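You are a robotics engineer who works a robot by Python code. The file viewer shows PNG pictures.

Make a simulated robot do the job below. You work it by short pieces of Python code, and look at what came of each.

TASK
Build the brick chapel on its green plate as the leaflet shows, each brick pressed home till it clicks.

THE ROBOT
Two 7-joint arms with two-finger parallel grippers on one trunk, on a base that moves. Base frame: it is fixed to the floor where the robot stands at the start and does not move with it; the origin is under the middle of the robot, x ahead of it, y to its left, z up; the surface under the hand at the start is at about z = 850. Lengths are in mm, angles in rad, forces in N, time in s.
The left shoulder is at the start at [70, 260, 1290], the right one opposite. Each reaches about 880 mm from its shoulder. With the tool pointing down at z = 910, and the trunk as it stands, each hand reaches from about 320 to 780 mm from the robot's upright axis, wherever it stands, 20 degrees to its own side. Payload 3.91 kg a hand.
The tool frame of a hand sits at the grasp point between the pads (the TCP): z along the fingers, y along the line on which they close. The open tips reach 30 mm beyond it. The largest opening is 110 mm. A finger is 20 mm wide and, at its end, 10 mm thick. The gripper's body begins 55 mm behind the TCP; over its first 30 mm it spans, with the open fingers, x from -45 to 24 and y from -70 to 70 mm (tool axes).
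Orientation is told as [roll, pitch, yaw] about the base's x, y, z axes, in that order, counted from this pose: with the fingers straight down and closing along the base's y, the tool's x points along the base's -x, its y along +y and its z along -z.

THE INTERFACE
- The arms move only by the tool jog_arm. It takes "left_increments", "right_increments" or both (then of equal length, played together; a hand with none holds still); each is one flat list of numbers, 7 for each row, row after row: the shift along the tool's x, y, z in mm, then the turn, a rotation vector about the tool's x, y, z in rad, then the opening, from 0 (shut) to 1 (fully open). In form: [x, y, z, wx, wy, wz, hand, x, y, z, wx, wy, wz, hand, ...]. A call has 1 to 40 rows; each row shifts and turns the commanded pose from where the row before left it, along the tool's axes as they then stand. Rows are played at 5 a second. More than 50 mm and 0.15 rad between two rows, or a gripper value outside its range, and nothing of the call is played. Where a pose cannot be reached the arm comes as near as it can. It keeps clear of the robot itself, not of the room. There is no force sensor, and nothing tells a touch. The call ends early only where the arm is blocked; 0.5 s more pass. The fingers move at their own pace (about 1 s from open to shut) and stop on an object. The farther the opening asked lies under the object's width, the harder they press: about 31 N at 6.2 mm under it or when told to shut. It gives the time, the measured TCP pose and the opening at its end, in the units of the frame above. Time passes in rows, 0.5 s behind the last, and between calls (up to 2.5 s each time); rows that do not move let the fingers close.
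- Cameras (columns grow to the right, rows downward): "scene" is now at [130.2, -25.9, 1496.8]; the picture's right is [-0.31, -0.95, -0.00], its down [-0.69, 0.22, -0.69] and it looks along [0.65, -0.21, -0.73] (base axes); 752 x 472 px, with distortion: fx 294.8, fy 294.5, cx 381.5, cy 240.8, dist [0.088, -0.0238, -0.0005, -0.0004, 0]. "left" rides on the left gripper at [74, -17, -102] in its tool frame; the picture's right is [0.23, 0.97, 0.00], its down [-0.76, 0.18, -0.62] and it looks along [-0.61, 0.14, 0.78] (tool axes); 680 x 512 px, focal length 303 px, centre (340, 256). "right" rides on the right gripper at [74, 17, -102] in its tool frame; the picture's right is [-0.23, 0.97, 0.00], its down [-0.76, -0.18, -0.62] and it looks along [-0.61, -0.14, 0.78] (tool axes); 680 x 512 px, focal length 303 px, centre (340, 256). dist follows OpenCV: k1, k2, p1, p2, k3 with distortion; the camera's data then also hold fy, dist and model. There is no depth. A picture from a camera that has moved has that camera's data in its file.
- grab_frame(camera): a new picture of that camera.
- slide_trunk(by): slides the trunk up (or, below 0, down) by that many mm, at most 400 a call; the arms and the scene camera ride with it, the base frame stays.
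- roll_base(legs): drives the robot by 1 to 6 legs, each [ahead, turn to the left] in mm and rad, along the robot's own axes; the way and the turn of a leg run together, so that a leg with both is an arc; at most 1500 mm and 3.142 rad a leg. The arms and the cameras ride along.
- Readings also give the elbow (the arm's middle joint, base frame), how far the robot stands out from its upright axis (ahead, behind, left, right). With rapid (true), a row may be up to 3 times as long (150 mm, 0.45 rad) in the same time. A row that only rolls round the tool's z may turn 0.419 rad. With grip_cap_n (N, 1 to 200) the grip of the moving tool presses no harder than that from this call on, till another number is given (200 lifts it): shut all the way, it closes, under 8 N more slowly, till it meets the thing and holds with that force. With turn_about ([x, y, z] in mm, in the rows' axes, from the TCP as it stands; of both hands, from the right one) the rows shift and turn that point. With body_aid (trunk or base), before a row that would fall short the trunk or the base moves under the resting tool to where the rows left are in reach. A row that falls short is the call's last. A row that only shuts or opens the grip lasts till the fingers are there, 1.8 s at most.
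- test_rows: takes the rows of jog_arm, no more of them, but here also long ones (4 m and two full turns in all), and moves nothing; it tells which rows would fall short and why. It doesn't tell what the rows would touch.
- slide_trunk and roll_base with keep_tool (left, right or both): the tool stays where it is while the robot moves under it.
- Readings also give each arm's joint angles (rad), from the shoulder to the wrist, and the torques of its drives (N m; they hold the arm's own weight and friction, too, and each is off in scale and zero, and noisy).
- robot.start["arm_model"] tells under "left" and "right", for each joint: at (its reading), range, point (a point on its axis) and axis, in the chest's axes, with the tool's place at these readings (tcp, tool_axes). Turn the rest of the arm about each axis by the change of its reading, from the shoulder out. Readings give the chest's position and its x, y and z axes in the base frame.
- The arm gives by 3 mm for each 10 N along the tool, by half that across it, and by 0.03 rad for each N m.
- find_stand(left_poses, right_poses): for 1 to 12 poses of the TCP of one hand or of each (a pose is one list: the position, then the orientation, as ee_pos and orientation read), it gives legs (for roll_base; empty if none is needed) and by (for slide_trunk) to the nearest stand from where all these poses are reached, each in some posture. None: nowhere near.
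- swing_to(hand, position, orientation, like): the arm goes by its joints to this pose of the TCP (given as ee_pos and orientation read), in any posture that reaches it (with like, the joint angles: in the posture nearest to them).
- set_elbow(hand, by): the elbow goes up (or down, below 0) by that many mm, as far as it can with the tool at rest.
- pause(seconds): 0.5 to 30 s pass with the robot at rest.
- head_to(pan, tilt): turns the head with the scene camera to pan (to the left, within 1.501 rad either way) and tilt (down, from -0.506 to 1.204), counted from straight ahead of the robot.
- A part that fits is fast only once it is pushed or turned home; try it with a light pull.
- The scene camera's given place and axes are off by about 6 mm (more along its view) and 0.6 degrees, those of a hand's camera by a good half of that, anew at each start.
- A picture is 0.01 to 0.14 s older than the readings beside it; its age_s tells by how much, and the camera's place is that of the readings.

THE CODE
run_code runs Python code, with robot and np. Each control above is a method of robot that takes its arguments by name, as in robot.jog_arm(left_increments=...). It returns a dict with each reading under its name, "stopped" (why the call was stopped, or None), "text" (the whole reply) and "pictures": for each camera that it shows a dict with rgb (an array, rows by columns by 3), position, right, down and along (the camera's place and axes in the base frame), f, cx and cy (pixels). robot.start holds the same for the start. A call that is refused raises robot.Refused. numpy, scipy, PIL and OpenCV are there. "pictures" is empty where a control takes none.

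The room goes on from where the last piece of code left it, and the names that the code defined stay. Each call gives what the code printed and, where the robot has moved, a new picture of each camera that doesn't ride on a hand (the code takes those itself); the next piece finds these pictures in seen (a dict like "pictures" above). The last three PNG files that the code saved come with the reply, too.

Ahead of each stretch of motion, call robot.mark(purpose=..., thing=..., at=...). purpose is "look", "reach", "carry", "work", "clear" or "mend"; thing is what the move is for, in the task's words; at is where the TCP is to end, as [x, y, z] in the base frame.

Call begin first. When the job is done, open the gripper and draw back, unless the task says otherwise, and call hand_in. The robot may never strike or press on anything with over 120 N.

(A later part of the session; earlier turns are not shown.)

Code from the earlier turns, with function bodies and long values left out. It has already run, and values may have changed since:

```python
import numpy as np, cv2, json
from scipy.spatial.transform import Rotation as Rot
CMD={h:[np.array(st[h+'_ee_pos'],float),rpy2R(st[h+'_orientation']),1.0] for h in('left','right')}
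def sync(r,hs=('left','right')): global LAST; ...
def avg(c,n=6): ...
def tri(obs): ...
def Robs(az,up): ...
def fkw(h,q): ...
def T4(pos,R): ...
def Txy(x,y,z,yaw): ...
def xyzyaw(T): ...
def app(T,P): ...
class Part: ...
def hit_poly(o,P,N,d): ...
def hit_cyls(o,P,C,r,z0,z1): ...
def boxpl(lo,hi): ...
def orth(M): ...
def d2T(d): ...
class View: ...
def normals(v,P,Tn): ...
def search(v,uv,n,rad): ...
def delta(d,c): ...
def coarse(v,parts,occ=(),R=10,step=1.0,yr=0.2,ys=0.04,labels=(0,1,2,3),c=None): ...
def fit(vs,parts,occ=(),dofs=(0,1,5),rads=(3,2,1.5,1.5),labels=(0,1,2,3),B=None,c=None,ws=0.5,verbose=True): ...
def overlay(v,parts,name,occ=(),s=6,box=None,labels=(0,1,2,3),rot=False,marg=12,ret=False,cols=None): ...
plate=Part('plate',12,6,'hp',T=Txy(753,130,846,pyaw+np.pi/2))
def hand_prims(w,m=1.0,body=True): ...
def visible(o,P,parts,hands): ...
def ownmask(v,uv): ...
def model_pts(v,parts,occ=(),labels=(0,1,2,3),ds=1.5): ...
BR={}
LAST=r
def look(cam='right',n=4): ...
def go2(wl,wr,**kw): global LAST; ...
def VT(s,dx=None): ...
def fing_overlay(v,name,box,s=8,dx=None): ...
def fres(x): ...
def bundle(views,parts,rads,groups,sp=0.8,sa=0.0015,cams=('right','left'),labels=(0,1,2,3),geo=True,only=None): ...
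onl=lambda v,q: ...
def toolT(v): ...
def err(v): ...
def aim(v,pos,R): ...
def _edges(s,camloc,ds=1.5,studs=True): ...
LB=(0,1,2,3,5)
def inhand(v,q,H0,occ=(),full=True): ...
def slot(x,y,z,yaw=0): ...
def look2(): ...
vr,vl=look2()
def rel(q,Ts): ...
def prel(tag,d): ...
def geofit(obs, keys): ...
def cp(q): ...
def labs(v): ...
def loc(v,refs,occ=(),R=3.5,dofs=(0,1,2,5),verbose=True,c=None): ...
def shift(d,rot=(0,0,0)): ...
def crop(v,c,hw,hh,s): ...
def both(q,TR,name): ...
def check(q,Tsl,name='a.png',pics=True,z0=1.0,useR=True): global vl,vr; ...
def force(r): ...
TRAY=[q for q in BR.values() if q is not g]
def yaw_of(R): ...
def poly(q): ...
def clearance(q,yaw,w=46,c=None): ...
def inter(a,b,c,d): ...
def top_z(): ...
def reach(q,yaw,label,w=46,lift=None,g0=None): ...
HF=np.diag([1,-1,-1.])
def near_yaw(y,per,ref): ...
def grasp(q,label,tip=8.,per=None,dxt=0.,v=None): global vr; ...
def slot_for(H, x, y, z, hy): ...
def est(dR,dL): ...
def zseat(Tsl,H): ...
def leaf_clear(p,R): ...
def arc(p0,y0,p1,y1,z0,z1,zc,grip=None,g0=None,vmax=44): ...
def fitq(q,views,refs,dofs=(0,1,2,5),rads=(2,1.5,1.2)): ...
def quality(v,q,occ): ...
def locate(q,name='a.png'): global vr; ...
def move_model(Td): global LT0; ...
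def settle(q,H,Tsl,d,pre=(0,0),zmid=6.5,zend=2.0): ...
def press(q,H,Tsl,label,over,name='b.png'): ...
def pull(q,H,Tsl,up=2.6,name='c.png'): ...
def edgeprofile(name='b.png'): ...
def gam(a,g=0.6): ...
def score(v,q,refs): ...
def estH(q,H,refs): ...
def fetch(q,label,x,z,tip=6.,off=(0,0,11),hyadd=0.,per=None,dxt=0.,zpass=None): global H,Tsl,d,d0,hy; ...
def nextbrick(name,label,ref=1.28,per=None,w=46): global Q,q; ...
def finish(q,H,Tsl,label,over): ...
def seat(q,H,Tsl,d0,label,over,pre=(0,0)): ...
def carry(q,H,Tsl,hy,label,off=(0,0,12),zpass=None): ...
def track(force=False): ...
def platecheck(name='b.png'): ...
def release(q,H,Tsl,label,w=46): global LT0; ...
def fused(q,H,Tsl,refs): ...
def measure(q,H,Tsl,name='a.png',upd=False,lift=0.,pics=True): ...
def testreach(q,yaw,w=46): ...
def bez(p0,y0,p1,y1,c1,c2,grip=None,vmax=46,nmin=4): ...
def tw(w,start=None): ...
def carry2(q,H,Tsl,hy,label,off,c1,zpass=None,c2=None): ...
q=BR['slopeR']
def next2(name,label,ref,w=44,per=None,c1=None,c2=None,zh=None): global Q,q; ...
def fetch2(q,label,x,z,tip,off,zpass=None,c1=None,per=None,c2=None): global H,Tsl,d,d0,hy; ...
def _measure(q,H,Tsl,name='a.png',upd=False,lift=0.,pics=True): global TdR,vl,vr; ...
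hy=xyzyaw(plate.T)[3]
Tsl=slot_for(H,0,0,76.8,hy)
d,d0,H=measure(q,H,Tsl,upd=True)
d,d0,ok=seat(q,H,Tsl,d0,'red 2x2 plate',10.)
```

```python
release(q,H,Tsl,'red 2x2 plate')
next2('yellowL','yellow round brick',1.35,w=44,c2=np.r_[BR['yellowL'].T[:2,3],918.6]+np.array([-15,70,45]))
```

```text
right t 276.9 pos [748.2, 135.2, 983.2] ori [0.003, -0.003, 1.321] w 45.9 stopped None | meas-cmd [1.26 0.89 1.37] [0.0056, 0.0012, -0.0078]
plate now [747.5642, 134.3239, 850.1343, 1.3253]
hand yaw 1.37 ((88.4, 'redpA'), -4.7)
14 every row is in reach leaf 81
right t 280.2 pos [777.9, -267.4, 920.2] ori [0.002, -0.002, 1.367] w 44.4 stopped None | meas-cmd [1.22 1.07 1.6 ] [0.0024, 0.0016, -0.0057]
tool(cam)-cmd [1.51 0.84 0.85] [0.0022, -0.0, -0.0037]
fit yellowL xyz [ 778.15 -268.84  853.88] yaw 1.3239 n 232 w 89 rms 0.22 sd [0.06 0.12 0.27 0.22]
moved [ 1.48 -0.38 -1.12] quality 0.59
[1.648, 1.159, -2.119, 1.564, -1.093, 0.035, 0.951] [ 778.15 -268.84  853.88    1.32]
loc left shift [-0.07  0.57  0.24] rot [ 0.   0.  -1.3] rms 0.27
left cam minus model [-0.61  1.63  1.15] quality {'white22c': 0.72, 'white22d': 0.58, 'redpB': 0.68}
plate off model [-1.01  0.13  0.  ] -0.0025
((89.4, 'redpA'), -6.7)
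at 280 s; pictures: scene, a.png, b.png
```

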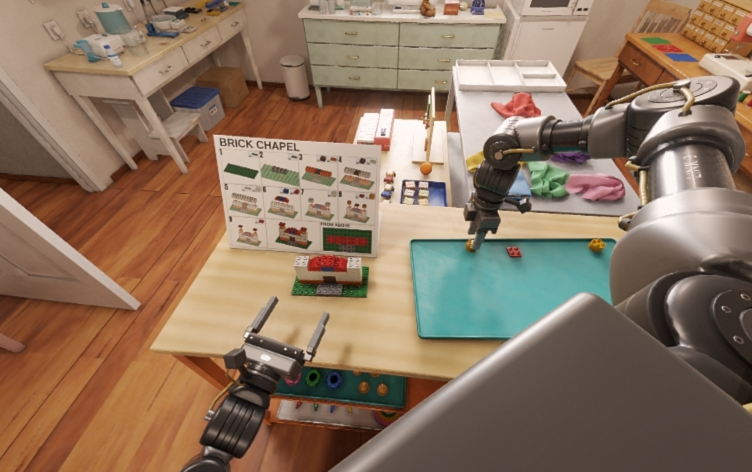

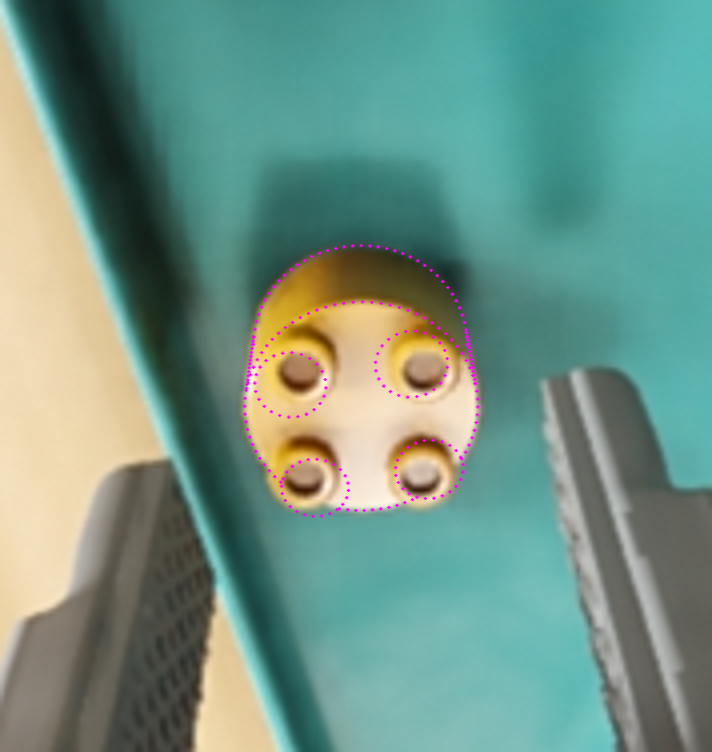

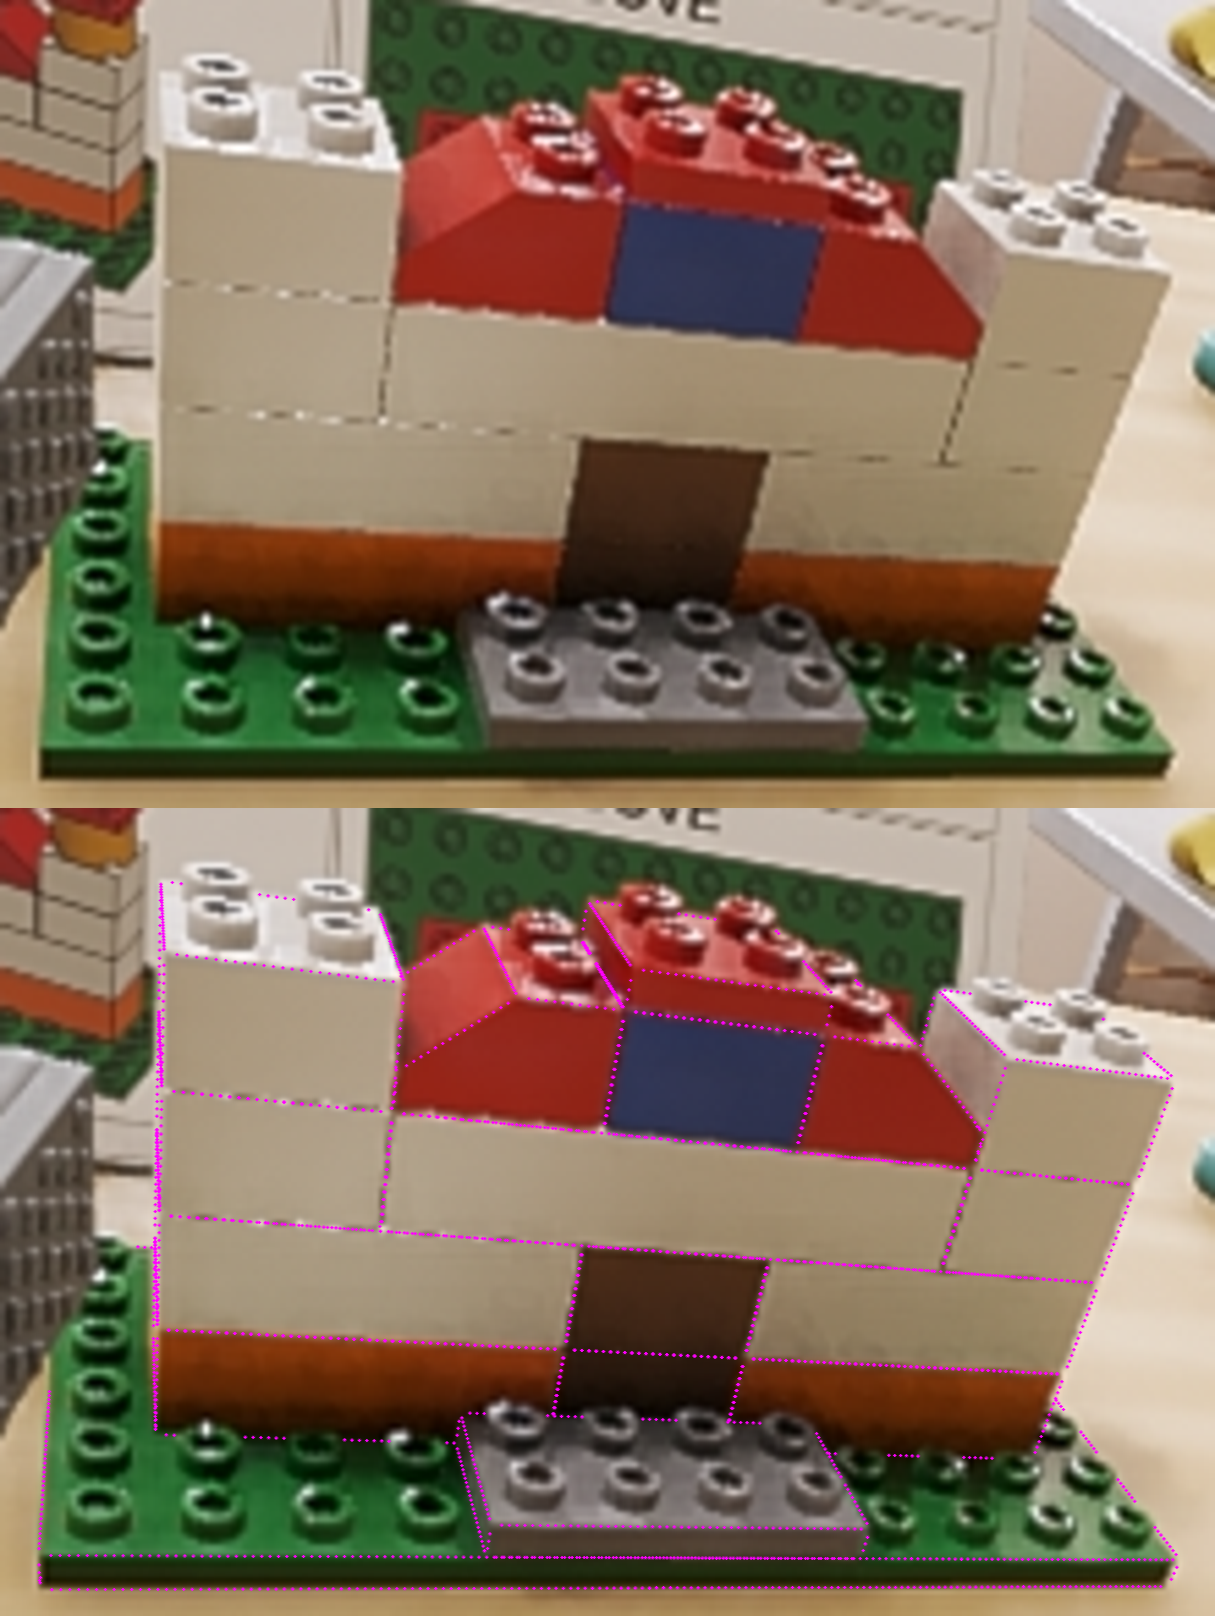

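```python
def yawsearch(v,q,occ,rng=np.pi/4,st=0.02):
    T0=q.T.copy(); res=[]
    for a in np.arange(-rng,rng+1e-6,st):
        q.T=T0@T4([0,0,0],Rot.from_rotvec([0,0,a]).as_matrix()); res.append((score(v,q,occ),a))
    sc,a=max(res); q.T=T0@T4([0,0,0],Rot.from_rotvec([0,0,a]).as_matrix()); print('yaw search',round(a,3),round(sc,2),'median',round(np.median([r[0] for r in res]),2)); return a
occ=[o for o in TRAY if o is not q]
yawsearch(vr,q,occ); fit(vr,[q],occ,dofs=(0,1,2,5),rads=(1.5,1.2,1.2),labels=LB); print(quality(vr,q,occ)); overlay(vr,[q],'a.png',occ,s=6,marg=30)
print(clearance(q,near_yaw(xyzyaw(q.T)[3],np.pi/2,1.37),44)); print(HF)
```

```text
yaw search -0.185 6.58 median 6.03
fit yellowL xyz [ 778.11 -268.91  853.97] yaw 1.1436 n 235 w 108 rms 0.22 sd [0.06 0.11 0.24 0.16]
0.7929931879043579
((85.7, 'redpA'), -7.6)
[[ 1.  0.  0.]
 [ 0. -1.  0.]
 [ 0.  0. -1.]]
at 280 s; pictures: a.png
```

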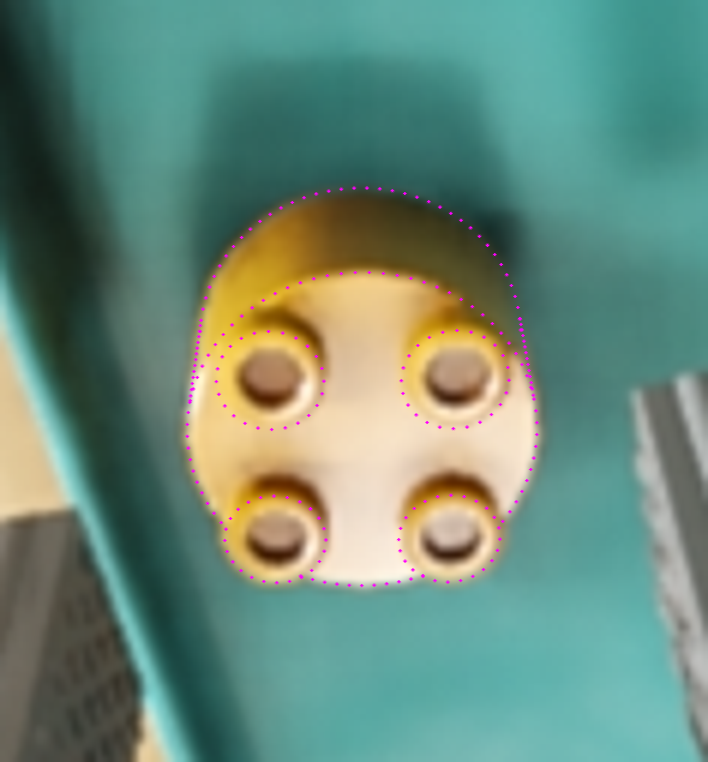

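```python
H=grasp(q,'yellow round brick',12.4); print(LAST['right_grip_width'],H[:3,3])
yawsearch(vr,q,TRAY,0.3,0.01); fit(vr,[q],TRAY,dofs=(0,1,2,5),rads=(1.5,1.2,1.2),labels=LB); H=np.linalg.inv(toolT(vr))@q.T
print(H[:3,3],Rot.from_matrix(H[:3,:3]@np.round(H[:3,:3]).T).as_rotvec().round(4).tolist(),quality(vr,q,TRAY)); overlay(vr,[q],'a.png',TRAY,s=6,marg=30)
```

```text
right t 282.1 pos [778.0, -268.4, 896.1] ori [0.001, -0.002, 1.147] w 29.9 stopped None | meas-cmd [1.86 1.14 0.58] [0.0044, 0.0001, -0.0003]
tool(cam)-cmd [0.82 0.95 1.02] [0.0029, 0.0024, -0.0035]
in hand [-0.24  0.21 42.04] rot [0.0, 0.0, -0.0007] rms 0.25
29.9 [-0.24  0.21 42.04]
yaw search -0.01 6.4 median 5.91
fit yellowL xyz [ 776.77 -268.26  854.5 ] yaw -1.9972 n 190 w 73 rms 0.25 sd [0.12 0.14 0.29 0.17]
[-0.24  0.2  42.04] [0.0, 0.0, -0.0006] 0.7608141303062439
at 282 s; pictures: scene, a.png
```

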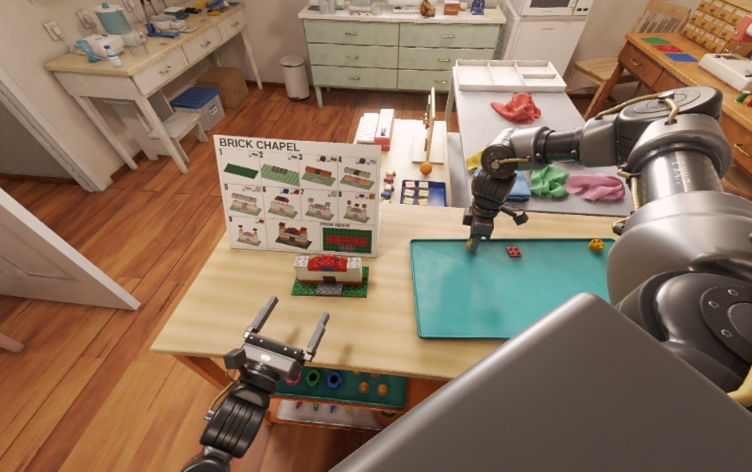

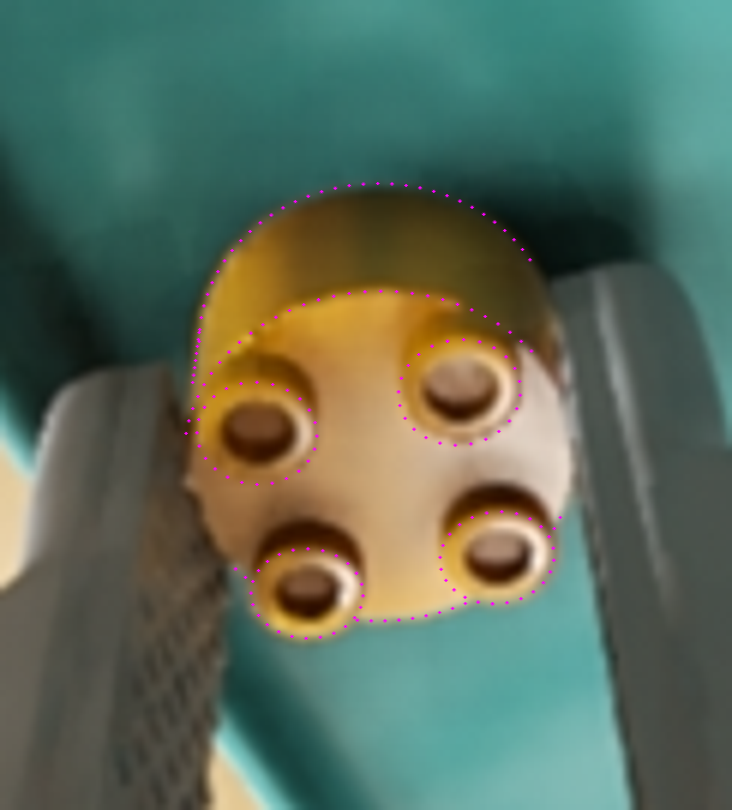

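```python
hy=xyzyaw(plate.T)[3]; Tsl=slot_for(H,64,0,76.8,hy)
carry2(q,H,Tsl,hy,'yellow round brick',(0,0,11),CMD['right'][0]+np.array([-30,80,105]))
d,d0,H=measure(q,H,Tsl,upd=True)
```

```text
19 every row is in reach leaf 81
right t 286.4 pos [766.4, 197.2, 987.6] ori [-0.001, -0.002, 1.322] w 29.9 stopped None | meas-cmd [3.14 0.87 1.13] [0.0037, -0.0025, -0.0027]
tool(cam)-cmd [ 2.81 -0.54  0.62] [0.0027, -0.0023, -0.0048]
loc right shift [-0.31 -1.   -0.23] rot [ 0.3  3.3 -2.7] rms 0.30
loc left shift [-0.53  0.25  0.1 ] rot [0.  0.  0.5] rms 0.28
H grasp [-0.24  0.62 42.04] search [ 0.66  0.62 41.04] fit [ 0.84  0.62 40.83]
by hand  d(left,front,up) 0.33 -1.99 13.40  rot mrad -4.4 -1.5 -2.1
both     d(left,front,up) 0.30 -1.80 13.45  rot mrad -4.4 -1.5 -0.2
plate lift R -0.3 L 0.1 quality plate 0.58 brick R 0.57 L 0.73
left only x 0.13 z 13.36  =>  d(left,front,up) 0.30 -1.99 13.38  rot mrad -4.4 -1.5 -2.1
at 286 s; pictures: scene, a.png
```

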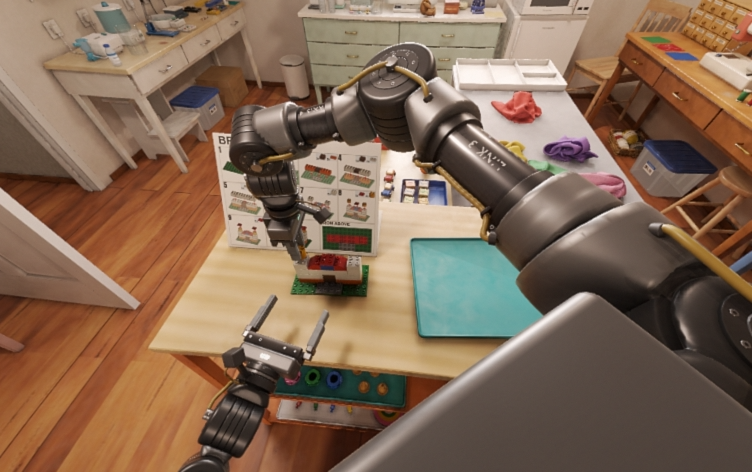

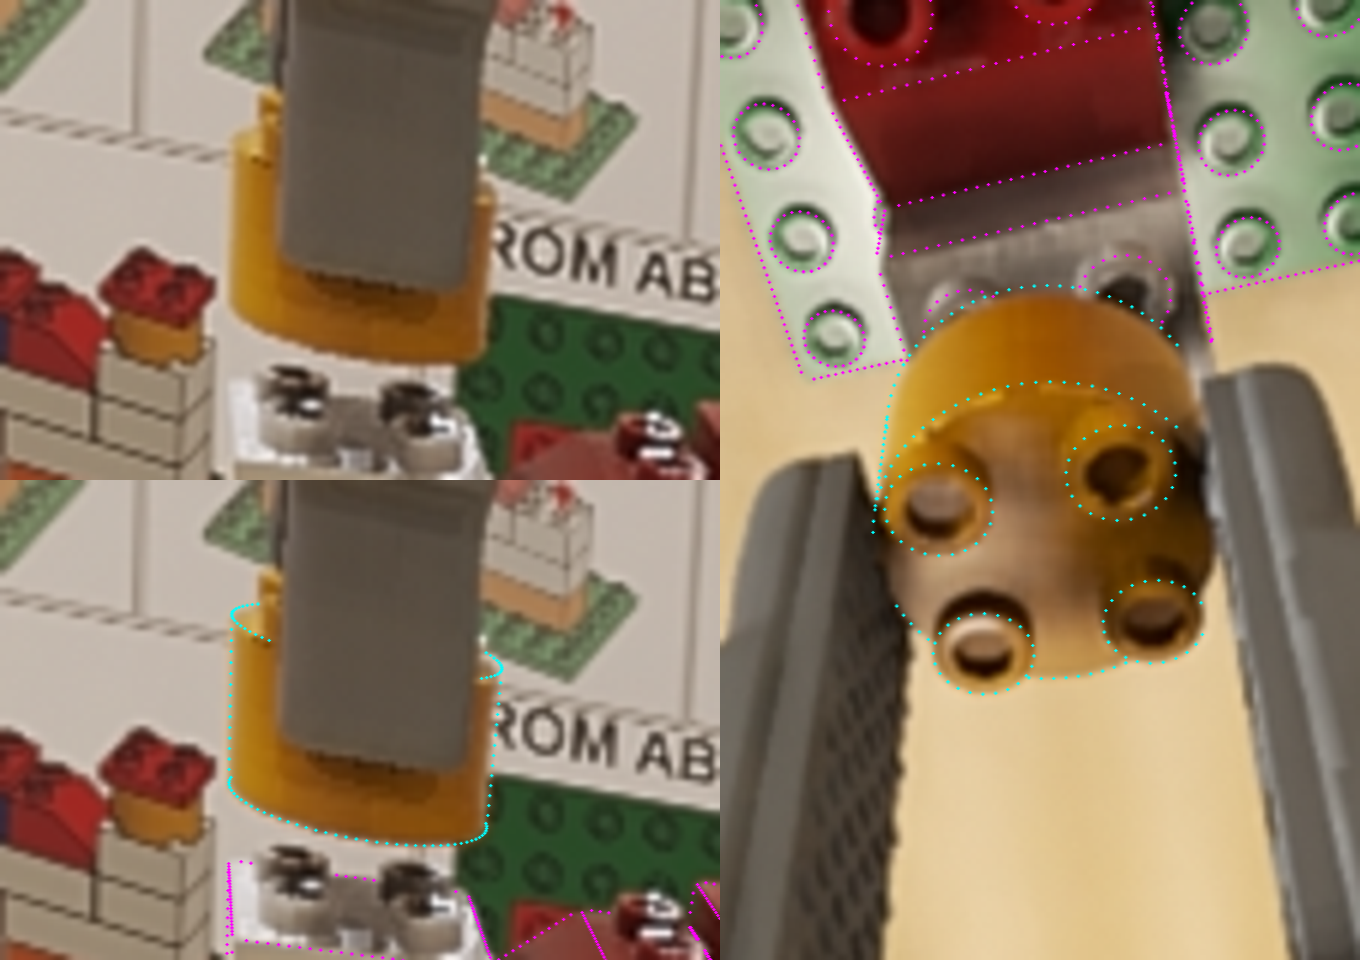

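```python
d,d0,ok=seat(q,H,Tsl,d0,'yellow round brick',10.); print(ok)
```

```text
--- above the studs
right t 287.4 pos [764.9, 197.6, 981.4] ori [-0.001, -0.001, 1.319] w 29.9 stopped None | meas-cmd [3.65 1.08 2.4 ] [0.0027, -0.0022, -0.0077]
tool(cam)-cmd [2.91 0.87 0.86] [0.0024, -0.002, -0.0088]
loc right shift [ 0.1  -0.15 -0.24] rot [-1.2 -2.5 -0.3] rms 0.23
loc left shift [ 0.06 -0.16 -0.27] rot [ 0.   0.  -2.3] rms 0.28
by hand  d(left,front,up) 0.46 -0.28 6.18  rot mrad 1.9 -1.1 -6.4
both     d(left,front,up) 0.49 -0.30 6.35  rot mrad 1.9 -1.1 -2.0
plate lift R -0.3 L -0.3 quality plate 0.57 brick R 0.58 L 0.78
left only x 0.52 z 6.41  =>  d(left,front,up) 0.50 -0.28 6.35  rot mrad 1.9 -1.1 -6.4
--- onto the studs
right t 288.5 pos [765.2, 196.9, 976.7] ori [-0.001, -0.001, 1.329] w 29.9 stopped None | meas-cmd [4.27 0.72 1.65] [0.0027, -0.0022, -0.0041]
tool(cam)-cmd [1.51 0.22 1.91] [0.0001, -0.0034, -0.0053]
loc right shift [-1.58 -0.79 -0.54] rot [-2.2 -0.1  1.1] rms 0.28
loc left shift [ 0.01  0.22 -0.31] rot [ 0.  0. -1.] rms 0.28
by hand  d(left,front,up) -0.10 -0.31 3.67  rot mrad -2.2 -0.9 2.0
both     d(left,front,up) -0.00 -0.54 3.54  rot mrad -2.2 -0.9 6.6
plate lift R -0.7 L -0.3 quality plate 0.58 brick R 0.62 L 0.71
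left only x 0.00 z 3.65  =>  d(left,front,up) -0.00 -0.31 3.63  rot mrad -2.2 -0.9 2.0
--- press
right t 289.5 pos [763.7, 196.4, 973.8] ori [-0.007, -0.001, 1.327] w 29.9 stopped None | meas-cmd [2.77 0.22 9.84] [0.0013, -0.008, -0.0061]
[15.48, -0.73, 4.17, -1.34] [0.53 0.02 0.22]
tool(cam)-cmd [ 1.01  0.15 10.56] [0.0008, -0.0067, -0.0063]
loc right shift [-1.98 -0.61  0.39] rot [-1.7 -1.8  0.8] rms 0.24
loc left shift [ 1.52  0.3  -1.23] rot [ 0.   0.  -0.6] rms 0.29
by hand  d(left,front,up) -0.23 -0.51 0.24  rot mrad -3.6 -1.4 1.3
both     d(left,front,up) -0.09 -0.64 -0.03  rot mrad -3.6 -1.4 13.7
plate lift R 0.3 L -1.2 quality plate 0.60 brick R 0.65 L 0.74
left only x -0.15 z -0.02  =>  d(left,front,up) -0.13 -0.51 0.05  rot mrad -3.6 -1.4 1.3
--- pull
right t 290.6 pos [763.3, 196.5, 977.5] ori [-0.002, -0.003, 1.328] w 29.9 stopped None | meas-cmd [2.37 0.32 0.94] [0.0044, -0.0036, -0.0051]
tool(cam)-cmd [ 2.31  0.49 -0.12] [0.0034, -0.0022, -0.004]
loc right shift [-0.98 -0.1  -0.48] rot [-0.2  2.8  2.6] rms 0.26
loc left shift [-1.59  1.59 -0.36] rot [  0.    0.  -22.3] rms 0.29
loc left shift [ 0.9   1.01 -0.49] rot [21.2 -2.2 32.5] rms 0.28
by hand  d(left,front,up) -0.22 -0.33 0.81  rot mrad -3.6 -2.5 1.9
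both     d(left,front,up) -0.10 -0.44 0.48  rot mrad -3.6 -2.5 9.8
plate lift R 1.7 L 2.7 quality plate 0.59 brick R 0.66 L 0.51
left only x -0.16 z -0.44  =>  d(left,front,up) -0.06 -0.33 -0.01  rot mrad -3.6 -2.5 1.9
True
at 291 s; pictures: scene, c.png
```

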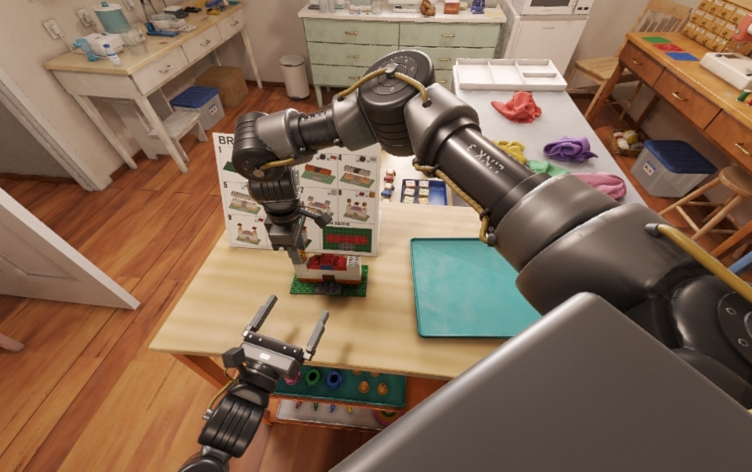

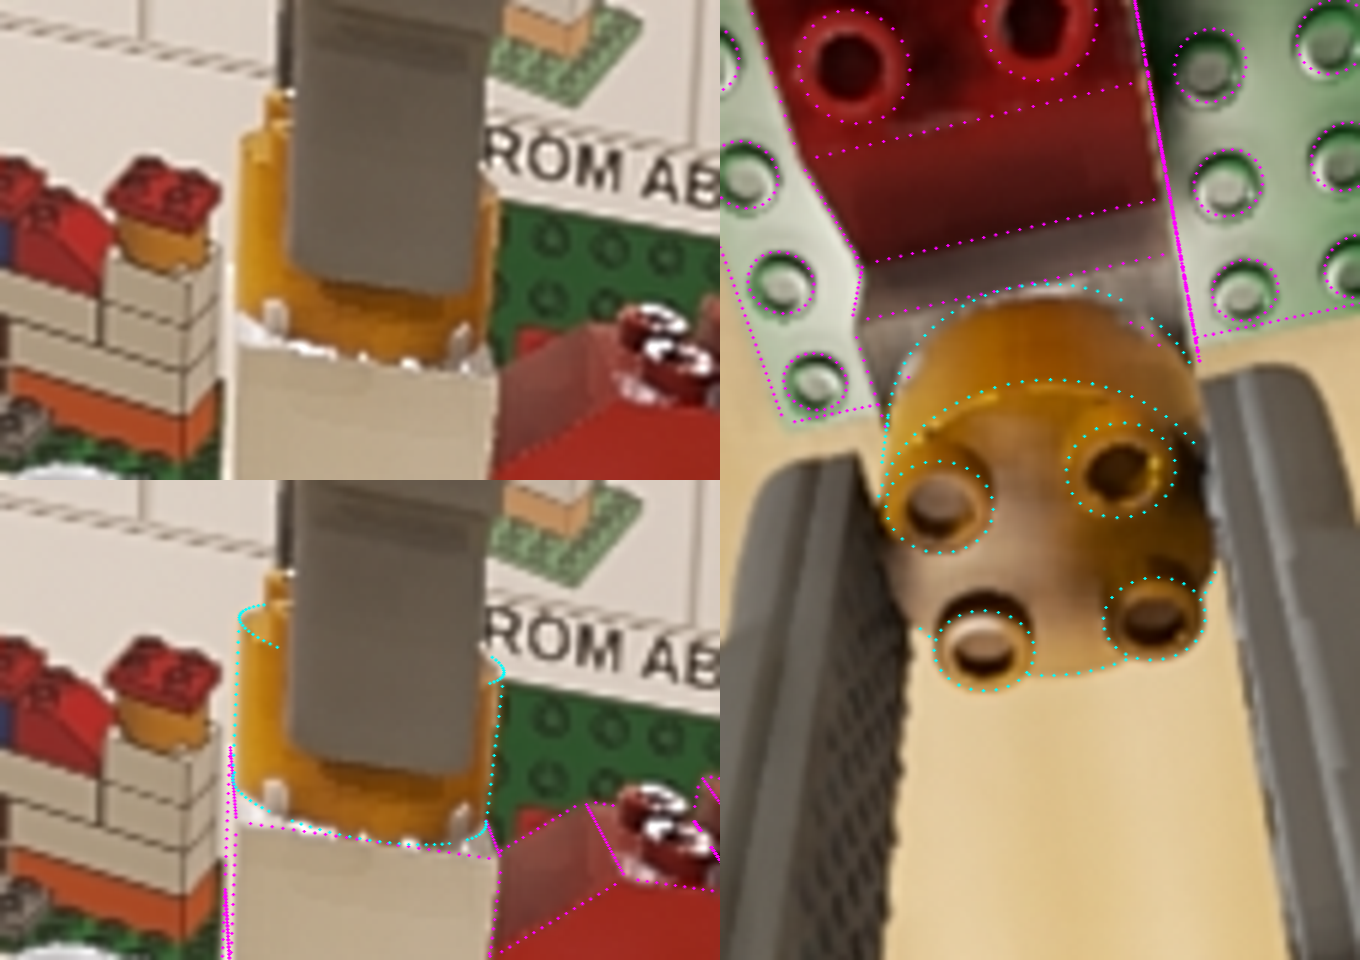

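```python
release(q,H,Tsl,'yellow round brick')
next2('yellowR','yellow round brick',1.35,w=44,c2=np.r_[BR['yellowR'].T[:2,3],918.6]+np.array([0,110,60]))
occ=[o for o in TRAY if o is not q]
yawsearch(vr,q,occ); fit(vr,[q],occ,dofs=(0,1,2,5),rads=(1.5,1.2,1.2),labels=LB); print(quality(vr,q,occ)); overlay(vr,[q],'a.png',occ,s=5,marg=50)
print(clearance(q,near_yaw(xyzyaw(q.T)[3],np.pi/2,1.37),44))
```

```text
right t 292.2 pos [762.8, 196.2, 995.3] ori [-0.002, -0.001, 1.328] w 46.0 stopped None | meas-cmd [1.87 0.02 0.47] [0.0025, -0.0032, -0.0051]
plate now [746.9554, 134.2835, 850.1343, 1.3257]
hand yaw 1.35 ((99, ''), -5.4)
25 every row is in reach leaf 88
right t 297.8 pos [709.8, -601.6, 919.5] ori [0.002, -0.004, 1.35] w 43.8 stopped None | meas-cmd [-0.06  0.25  0.9 ] [0.0043, 0.0011, -0.0005]
tool(cam)-cmd [-1.53  0.14  1.28] [0.0028, 0.0003, -0.0015]
fit yellowR xyz [ 710.37 -602.74  854.29] yaw -0.1672 n 233 w 85 rms 0.24 sd [0.08 0.14 0.31 0.25]
moved [ 0.51 -0.89 -0.71] quality 0.61
[1.47, 1.356, -2.26, 0.658, -1.002, 0.583, 0.049] [ 710.37 -602.74  854.29   -0.17]
loc left shift [-0.1   1.71 -0.21] rot [0. 0. 8.] rms 0.28
left cam minus model [-0.44  3.46  1.54] quality {'white22d': 0.58, 'redpB': 0.74, 'yellowL': 0.61}
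plate off model [-0.84  1.96  0.  ] 0.0066
model moved to [746.113, 136.243, 850.134, 1.332]
((99, ''), -6.2)
yaw search 0.195 6.59 median 5.92
fit yellowR xyz [ 710.37 -602.74  854.08] yaw 0.0291 n 233 w 106 rms 0.23 sd [0.07 0.12 0.27 0.17]
0.8118523359298706
((99, ''), -7.3)
at 298 s; pictures: scene, b.png, a.png
```

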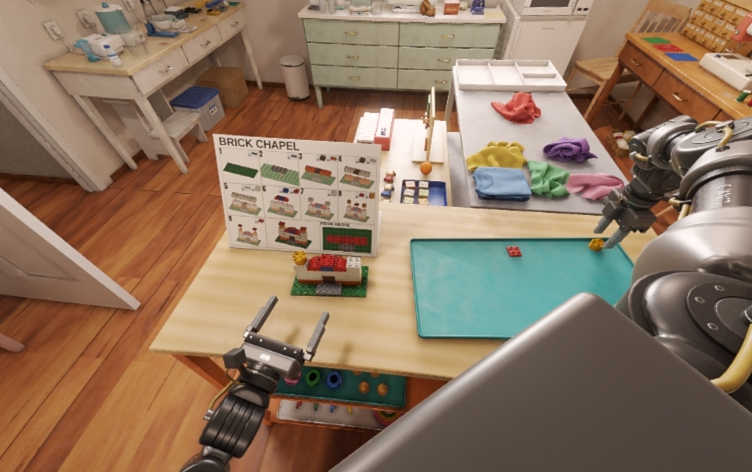

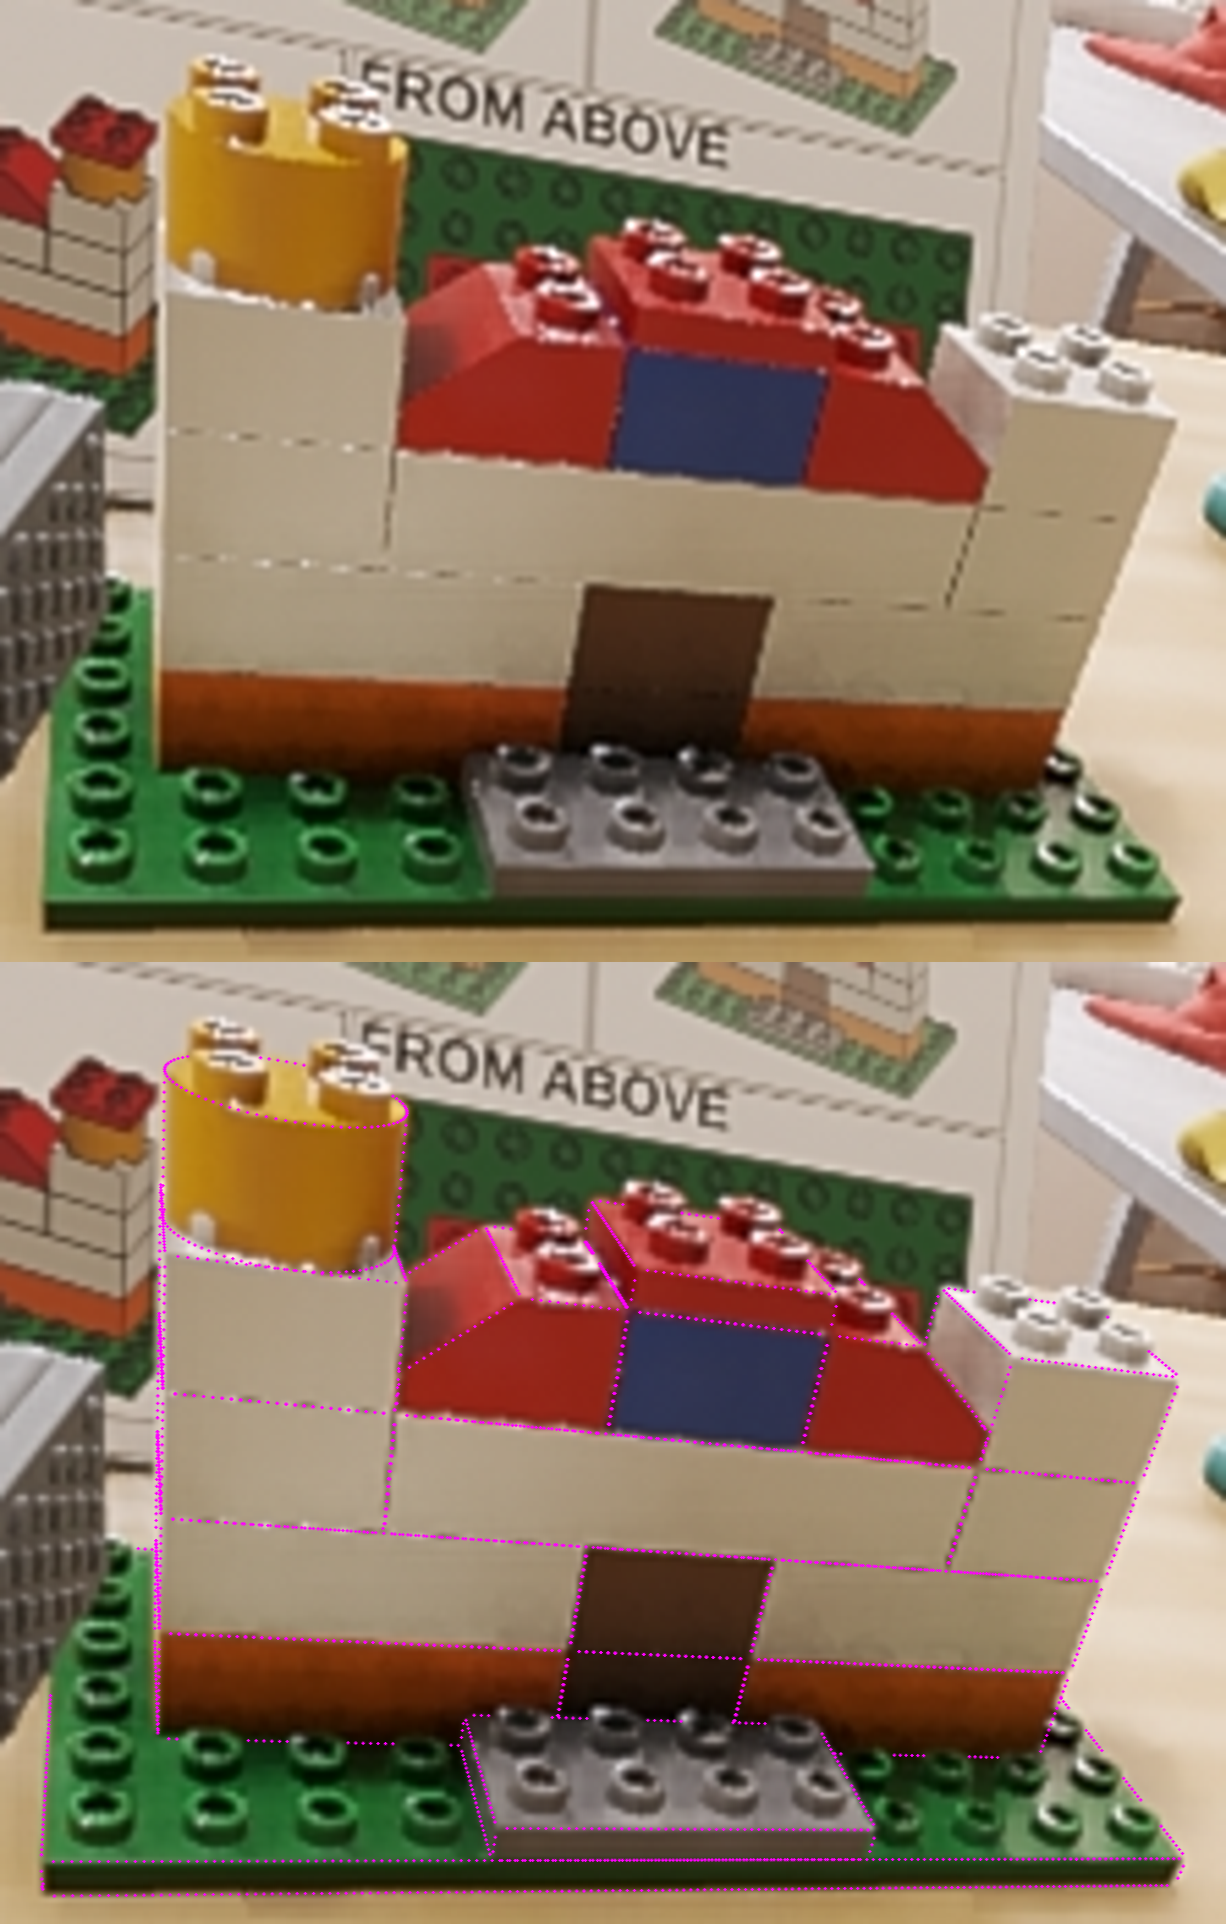

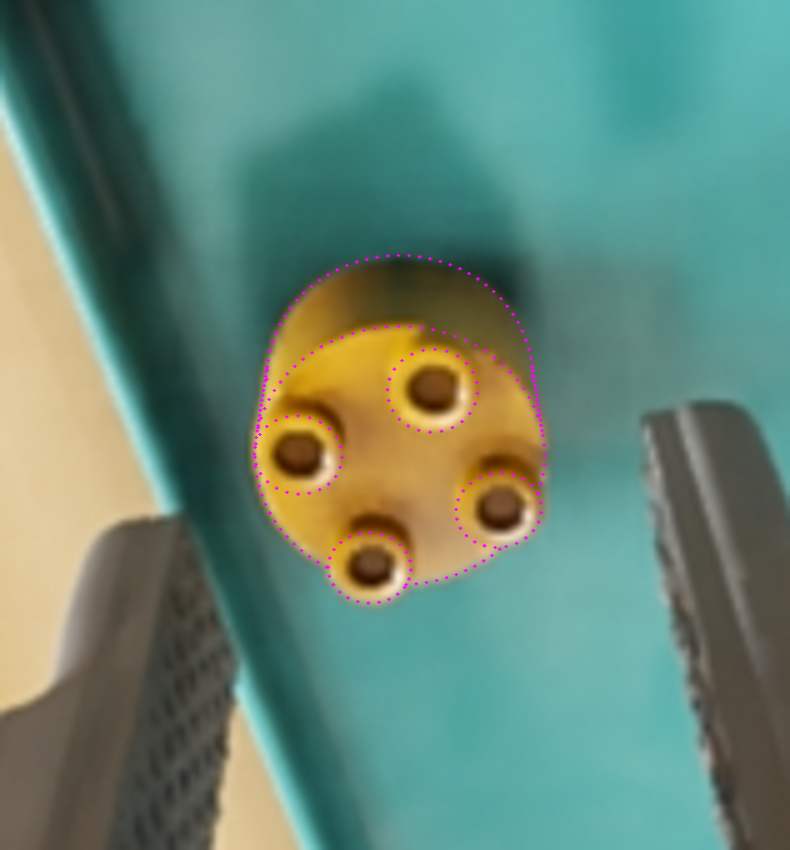

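```python
H=grasp(q,'yellow round brick',12.5); print(LAST['right_grip_width'],H[:3,3])
yawsearch(vr,q,TRAY,0.3,0.01); fit(vr,[q],TRAY,dofs=(0,1,2,5),rads=(1.5,1.2,1.2),labels=LB); H=np.linalg.inv(toolT(vr))@q.T
Qh=quality(vr,q,TRAY); print(H[:3,3],Rot.from_matrix(H[:3,:3]@np.round(H[:3,:3]).T).as_rotvec().round(4).tolist(),Qh); overlay(vr,[q],'b.png',TRAY,s=6,marg=30)
assert 29<LAST['right_grip_width']<33 and Qh>0.65
hy=xyzyaw(plate.T)[3]; Tsl=slot_for(H,-64,0,76.8,hy)
carry2(q,H,Tsl,hy,'yellow round brick',(0,0,11),CMD['right'][0]+np.array([0,120,105]),zpass=938)
d,d0,H=measure(q,H,Tsl,upd=True)
```

```text
right t 300.0 pos [712.1, -603.0, 896.8] ori [0.003, -0.001, 1.598] w 29.9 stopped None | meas-cmd [ 0.69 -0.11  1.5 ] [0.0037, 0.0033, -0.0034]
tool(cam)-cmd [0.02 0.89 1.42] [0.0022, 0.0028, -0.0021]
in hand [ 0.55  0.22 42.18] rot [0.0, 0.0, -0.002] rms 0.27
29.9 [ 0.55  0.22 42.18]
yaw search 0.0 6.53 median 6.05
fit yellowR xyz [ 711.11 -602.57  854.53] yaw -1.5403 n 196 w 76 rms 0.27 sd [0.06 0.17 0.3  0.18]
[ 0.54  0.22 42.19] [0.0, 0.0, -0.002] 0.7964124083518982
25 every row is in reach leaf 100
right t 305.4 pos [734.5, 76.6, 988.7] ori [-0.005, 0.002, 1.328] w 29.9 stopped None | meas-cmd [3.17 1.87 2.07] [-0.0011, -0.0054, -0.0023]
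tool(cam)-cmd [1.41 1.91 2.16] [-0.0034, -0.0025, -0.0053]
loc right shift [ 0.43 -0.59 -0.61] rot [-6.2 -1.5 -2.4] rms 0.24
loc left shift [-0.27  0.03  0.21] rot [ 0.  0. -0.] rms 0.28
H grasp [ 0.54  0.62 42.19] search [ 1.14  0.62 40.69] fit [ 0.79  0.62 41.4 ]
by hand  d(left,front,up) 1.85 -0.45 14.52  rot mrad 0.1 -0.8 -2.9
both     d(left,front,up) 1.88 -0.38 14.49  rot mrad 0.1 -0.8 2.0
plate lift R -0.3 L 0.2 quality plate 0.65 brick R 0.67 L 0.55
left only x 0.83 z 14.33  =>  d(left,front,up) 1.58 -0.45 14.47  rot mrad 0.1 -0.8 -2.9
at 305 s; pictures: scene, b.png, a.png
```

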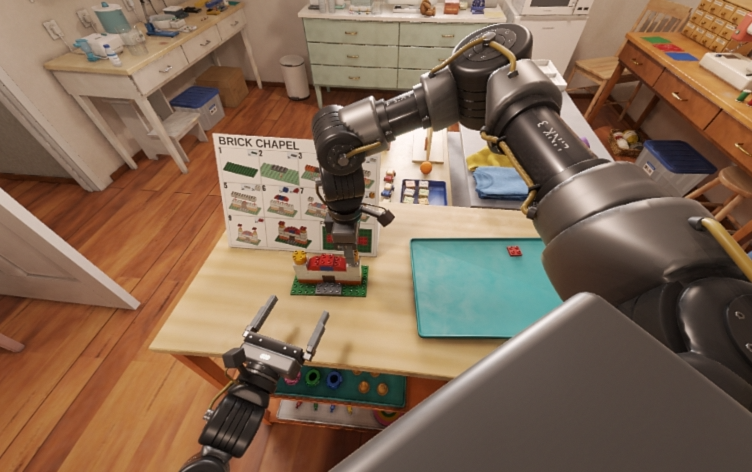

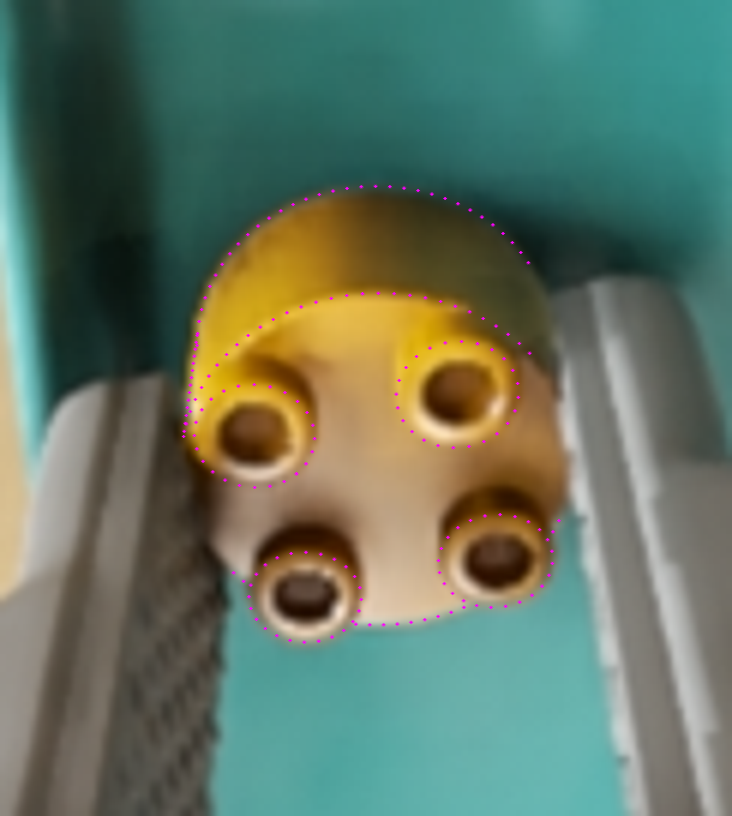

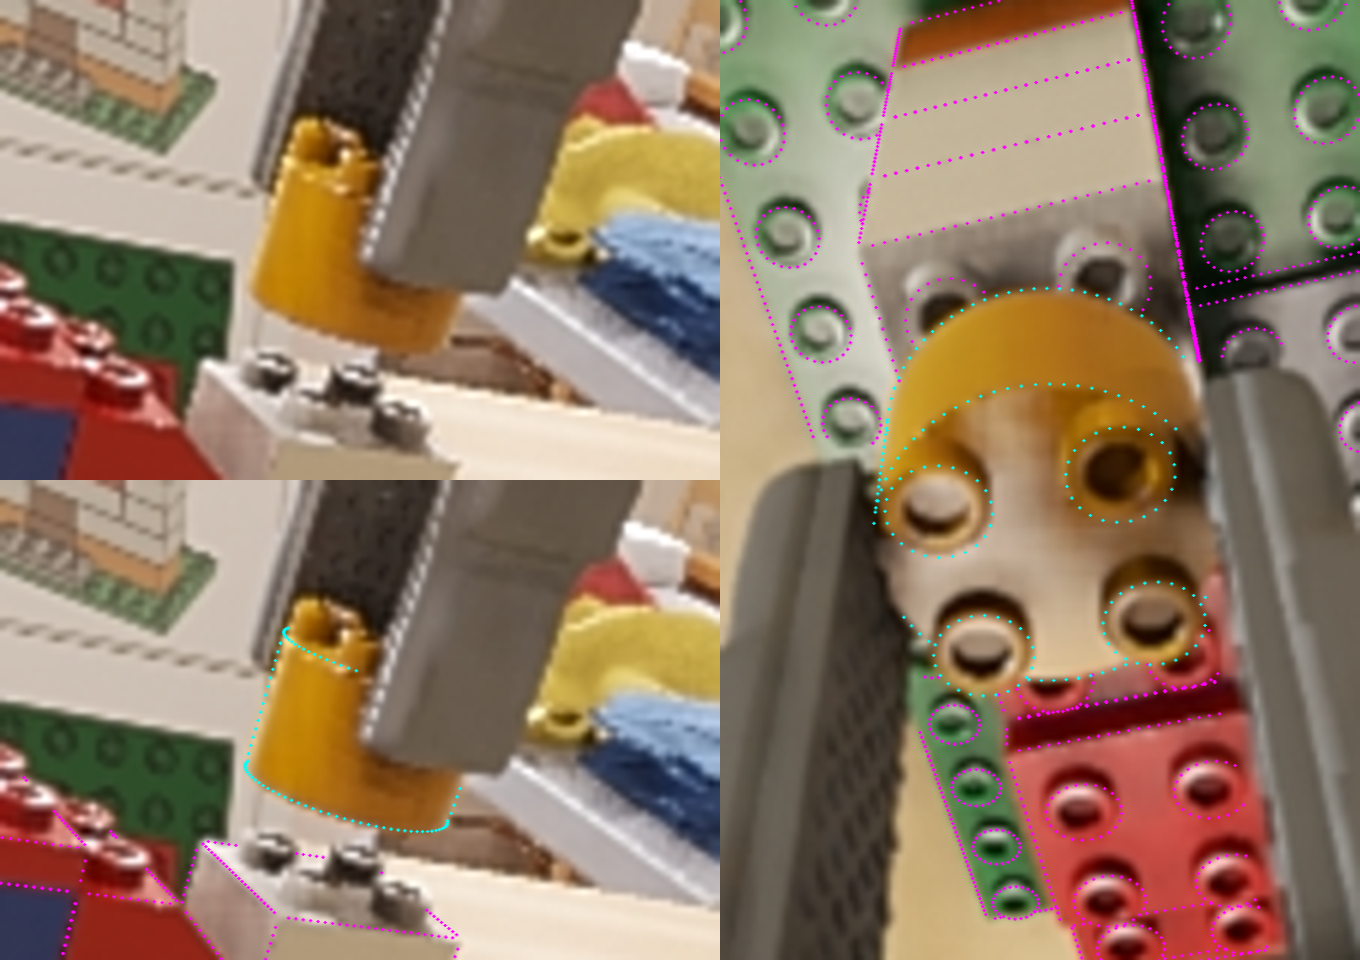

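```python
d0[0]=1.8
d,d0,ok=seat(q,H,Tsl,d0,'yellow round brick',10.); print(ok)
```

```text
--- above the studs
right t 306.5 pos [733.4, 74.7, 979.3] ori [-0.005, 0.004, 1.326] w 29.9 stopped None | meas-cmd [2.93 1.61 1.24] [-0.0031, -0.0049, -0.0072]
tool(cam)-cmd [2.37 2.22 1.28] [-0.0032, -0.0036, -0.0097]
loc right shift [ 0.6   0.04 -0.32] rot [-2.8 -0.7 -3.5] rms 0.25
loc left shift [-0.3   0.    0.17] rot [0.  0.  1.5] rms 0.28
by hand  d(left,front,up) 0.28 -0.80 4.96  rot mrad -2.4 1.9 -3.2
both     d(left,front,up) 0.71 -0.92 4.45  rot mrad -2.4 1.9 -3.5
plate lift R -0.2 L 0.2 quality plate 0.65 brick R 0.64 L 0.60
left only x 0.83 z 4.37  =>  d(left,front,up) 0.72 -0.80 4.44  rot mrad -2.4 1.9 -3.2
--- onto the studs
right t 307.6 pos [731.4, 74.2, 978.4] ori [-0.005, 0.004, 1.326] w 29.9 stopped None | meas-cmd [1.68 1.52 2.38] [-0.0031, -0.0049, -0.0072]
tool(cam)-cmd [2.06 1.59 1.97] [-0.0039, -0.0035, -0.0088]
loc right shift [ 0.56 -0.84 -0.46] rot [-4.  -1.  -6.7] rms 0.26
loc left shift [-0.7  -0.43  0.06] rot [ 0.  0. -7.] rms 0.28
by hand  d(left,front,up) -0.25 -0.09 3.68  rot mrad -1.9 1.4 0.8
both     d(left,front,up) 0.03 -0.14 3.50  rot mrad -1.9 1.4 15.3
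plate lift R -0.2 L 0.1 quality plate 0.67 brick R 0.64 L 0.61
left only x -0.14 z 3.41  =>  d(left,front,up) 0.01 -0.09 3.41  rot mrad -1.9 1.4 0.8
--- press
right t 308.7 pos [732.8, 74.1, 975.0] ori [-0.003, 0.004, 1.328] w 29.9 stopped None | meas-cmd [ 3.08  1.42 10.46] [-0.0026, -0.003, -0.0052]
[14.8, -0.89, 3.86, -0.98] [0.46 0.01 0.25]
tool(cam)-cmd [2.36 2.11 9.9 ] [-0.0004, -0.0009, -0.0098]
loc right shift [ 0.9  0.1 -0.3] rot [-0.5 -0.4 -8.6] rms 0.24
loc left shift [ 1.28 -0.16 -1.16] rot [ 0.   0.  -5.5] rms 0.28
by hand  d(left,front,up) -0.26 -0.02 0.18  rot mrad 0.1 2.0 1.7
both     d(left,front,up) -0.45 -0.05 0.34  rot mrad 0.1 2.0 2.3
plate lift R -0.3 L -1.2 quality plate 0.67 brick R 0.61 L 0.59
left only x -0.96 z 0.33  =>  d(left,front,up) -0.57 -0.02 0.35  rot mrad 0.1 2.0 1.7
--- pull
right t 309.8 pos [733.1, 73.4, 977.6] ori [0.004, 0.005, 1.327] w 29.9 stopped None | meas-cmd [3.38 0.72 0.46] [-0.0019, 0.0041, -0.0063]
tool(cam)-cmd [1.84 1.95 0.98] [-0.0047, 0.0029, -0.0078]
loc right shift [-0.82 -2.39 -0.13] rot [-22.5   6.1  -4.7] rms 0.24
loc left shift [-1.82 -0.42  0.37] rot [ 0.   0.  21.6] rms 0.28
loc left shift [-0.02 -0.71 -0.37] rot [-10.4   9.6 -15.9] rms 0.27
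by hand  d(left,front,up) 0.15 -0.16 0.06  rot mrad 1.7 -15.9 -0.2
both     d(left,front,up) 0.04 -0.17 0.22  rot mrad 1.6 -15.9 -6.0
plate lift R 3.5 L 3.0 quality plate 0.64 brick R 0.68 L 0.62
left only x -0.78 z 0.28  =>  d(left,front,up) -0.29 -0.16 0.28  rot mrad 1.7 -15.9 -0.2
True
at 310 s; pictures: scene, c.png
```

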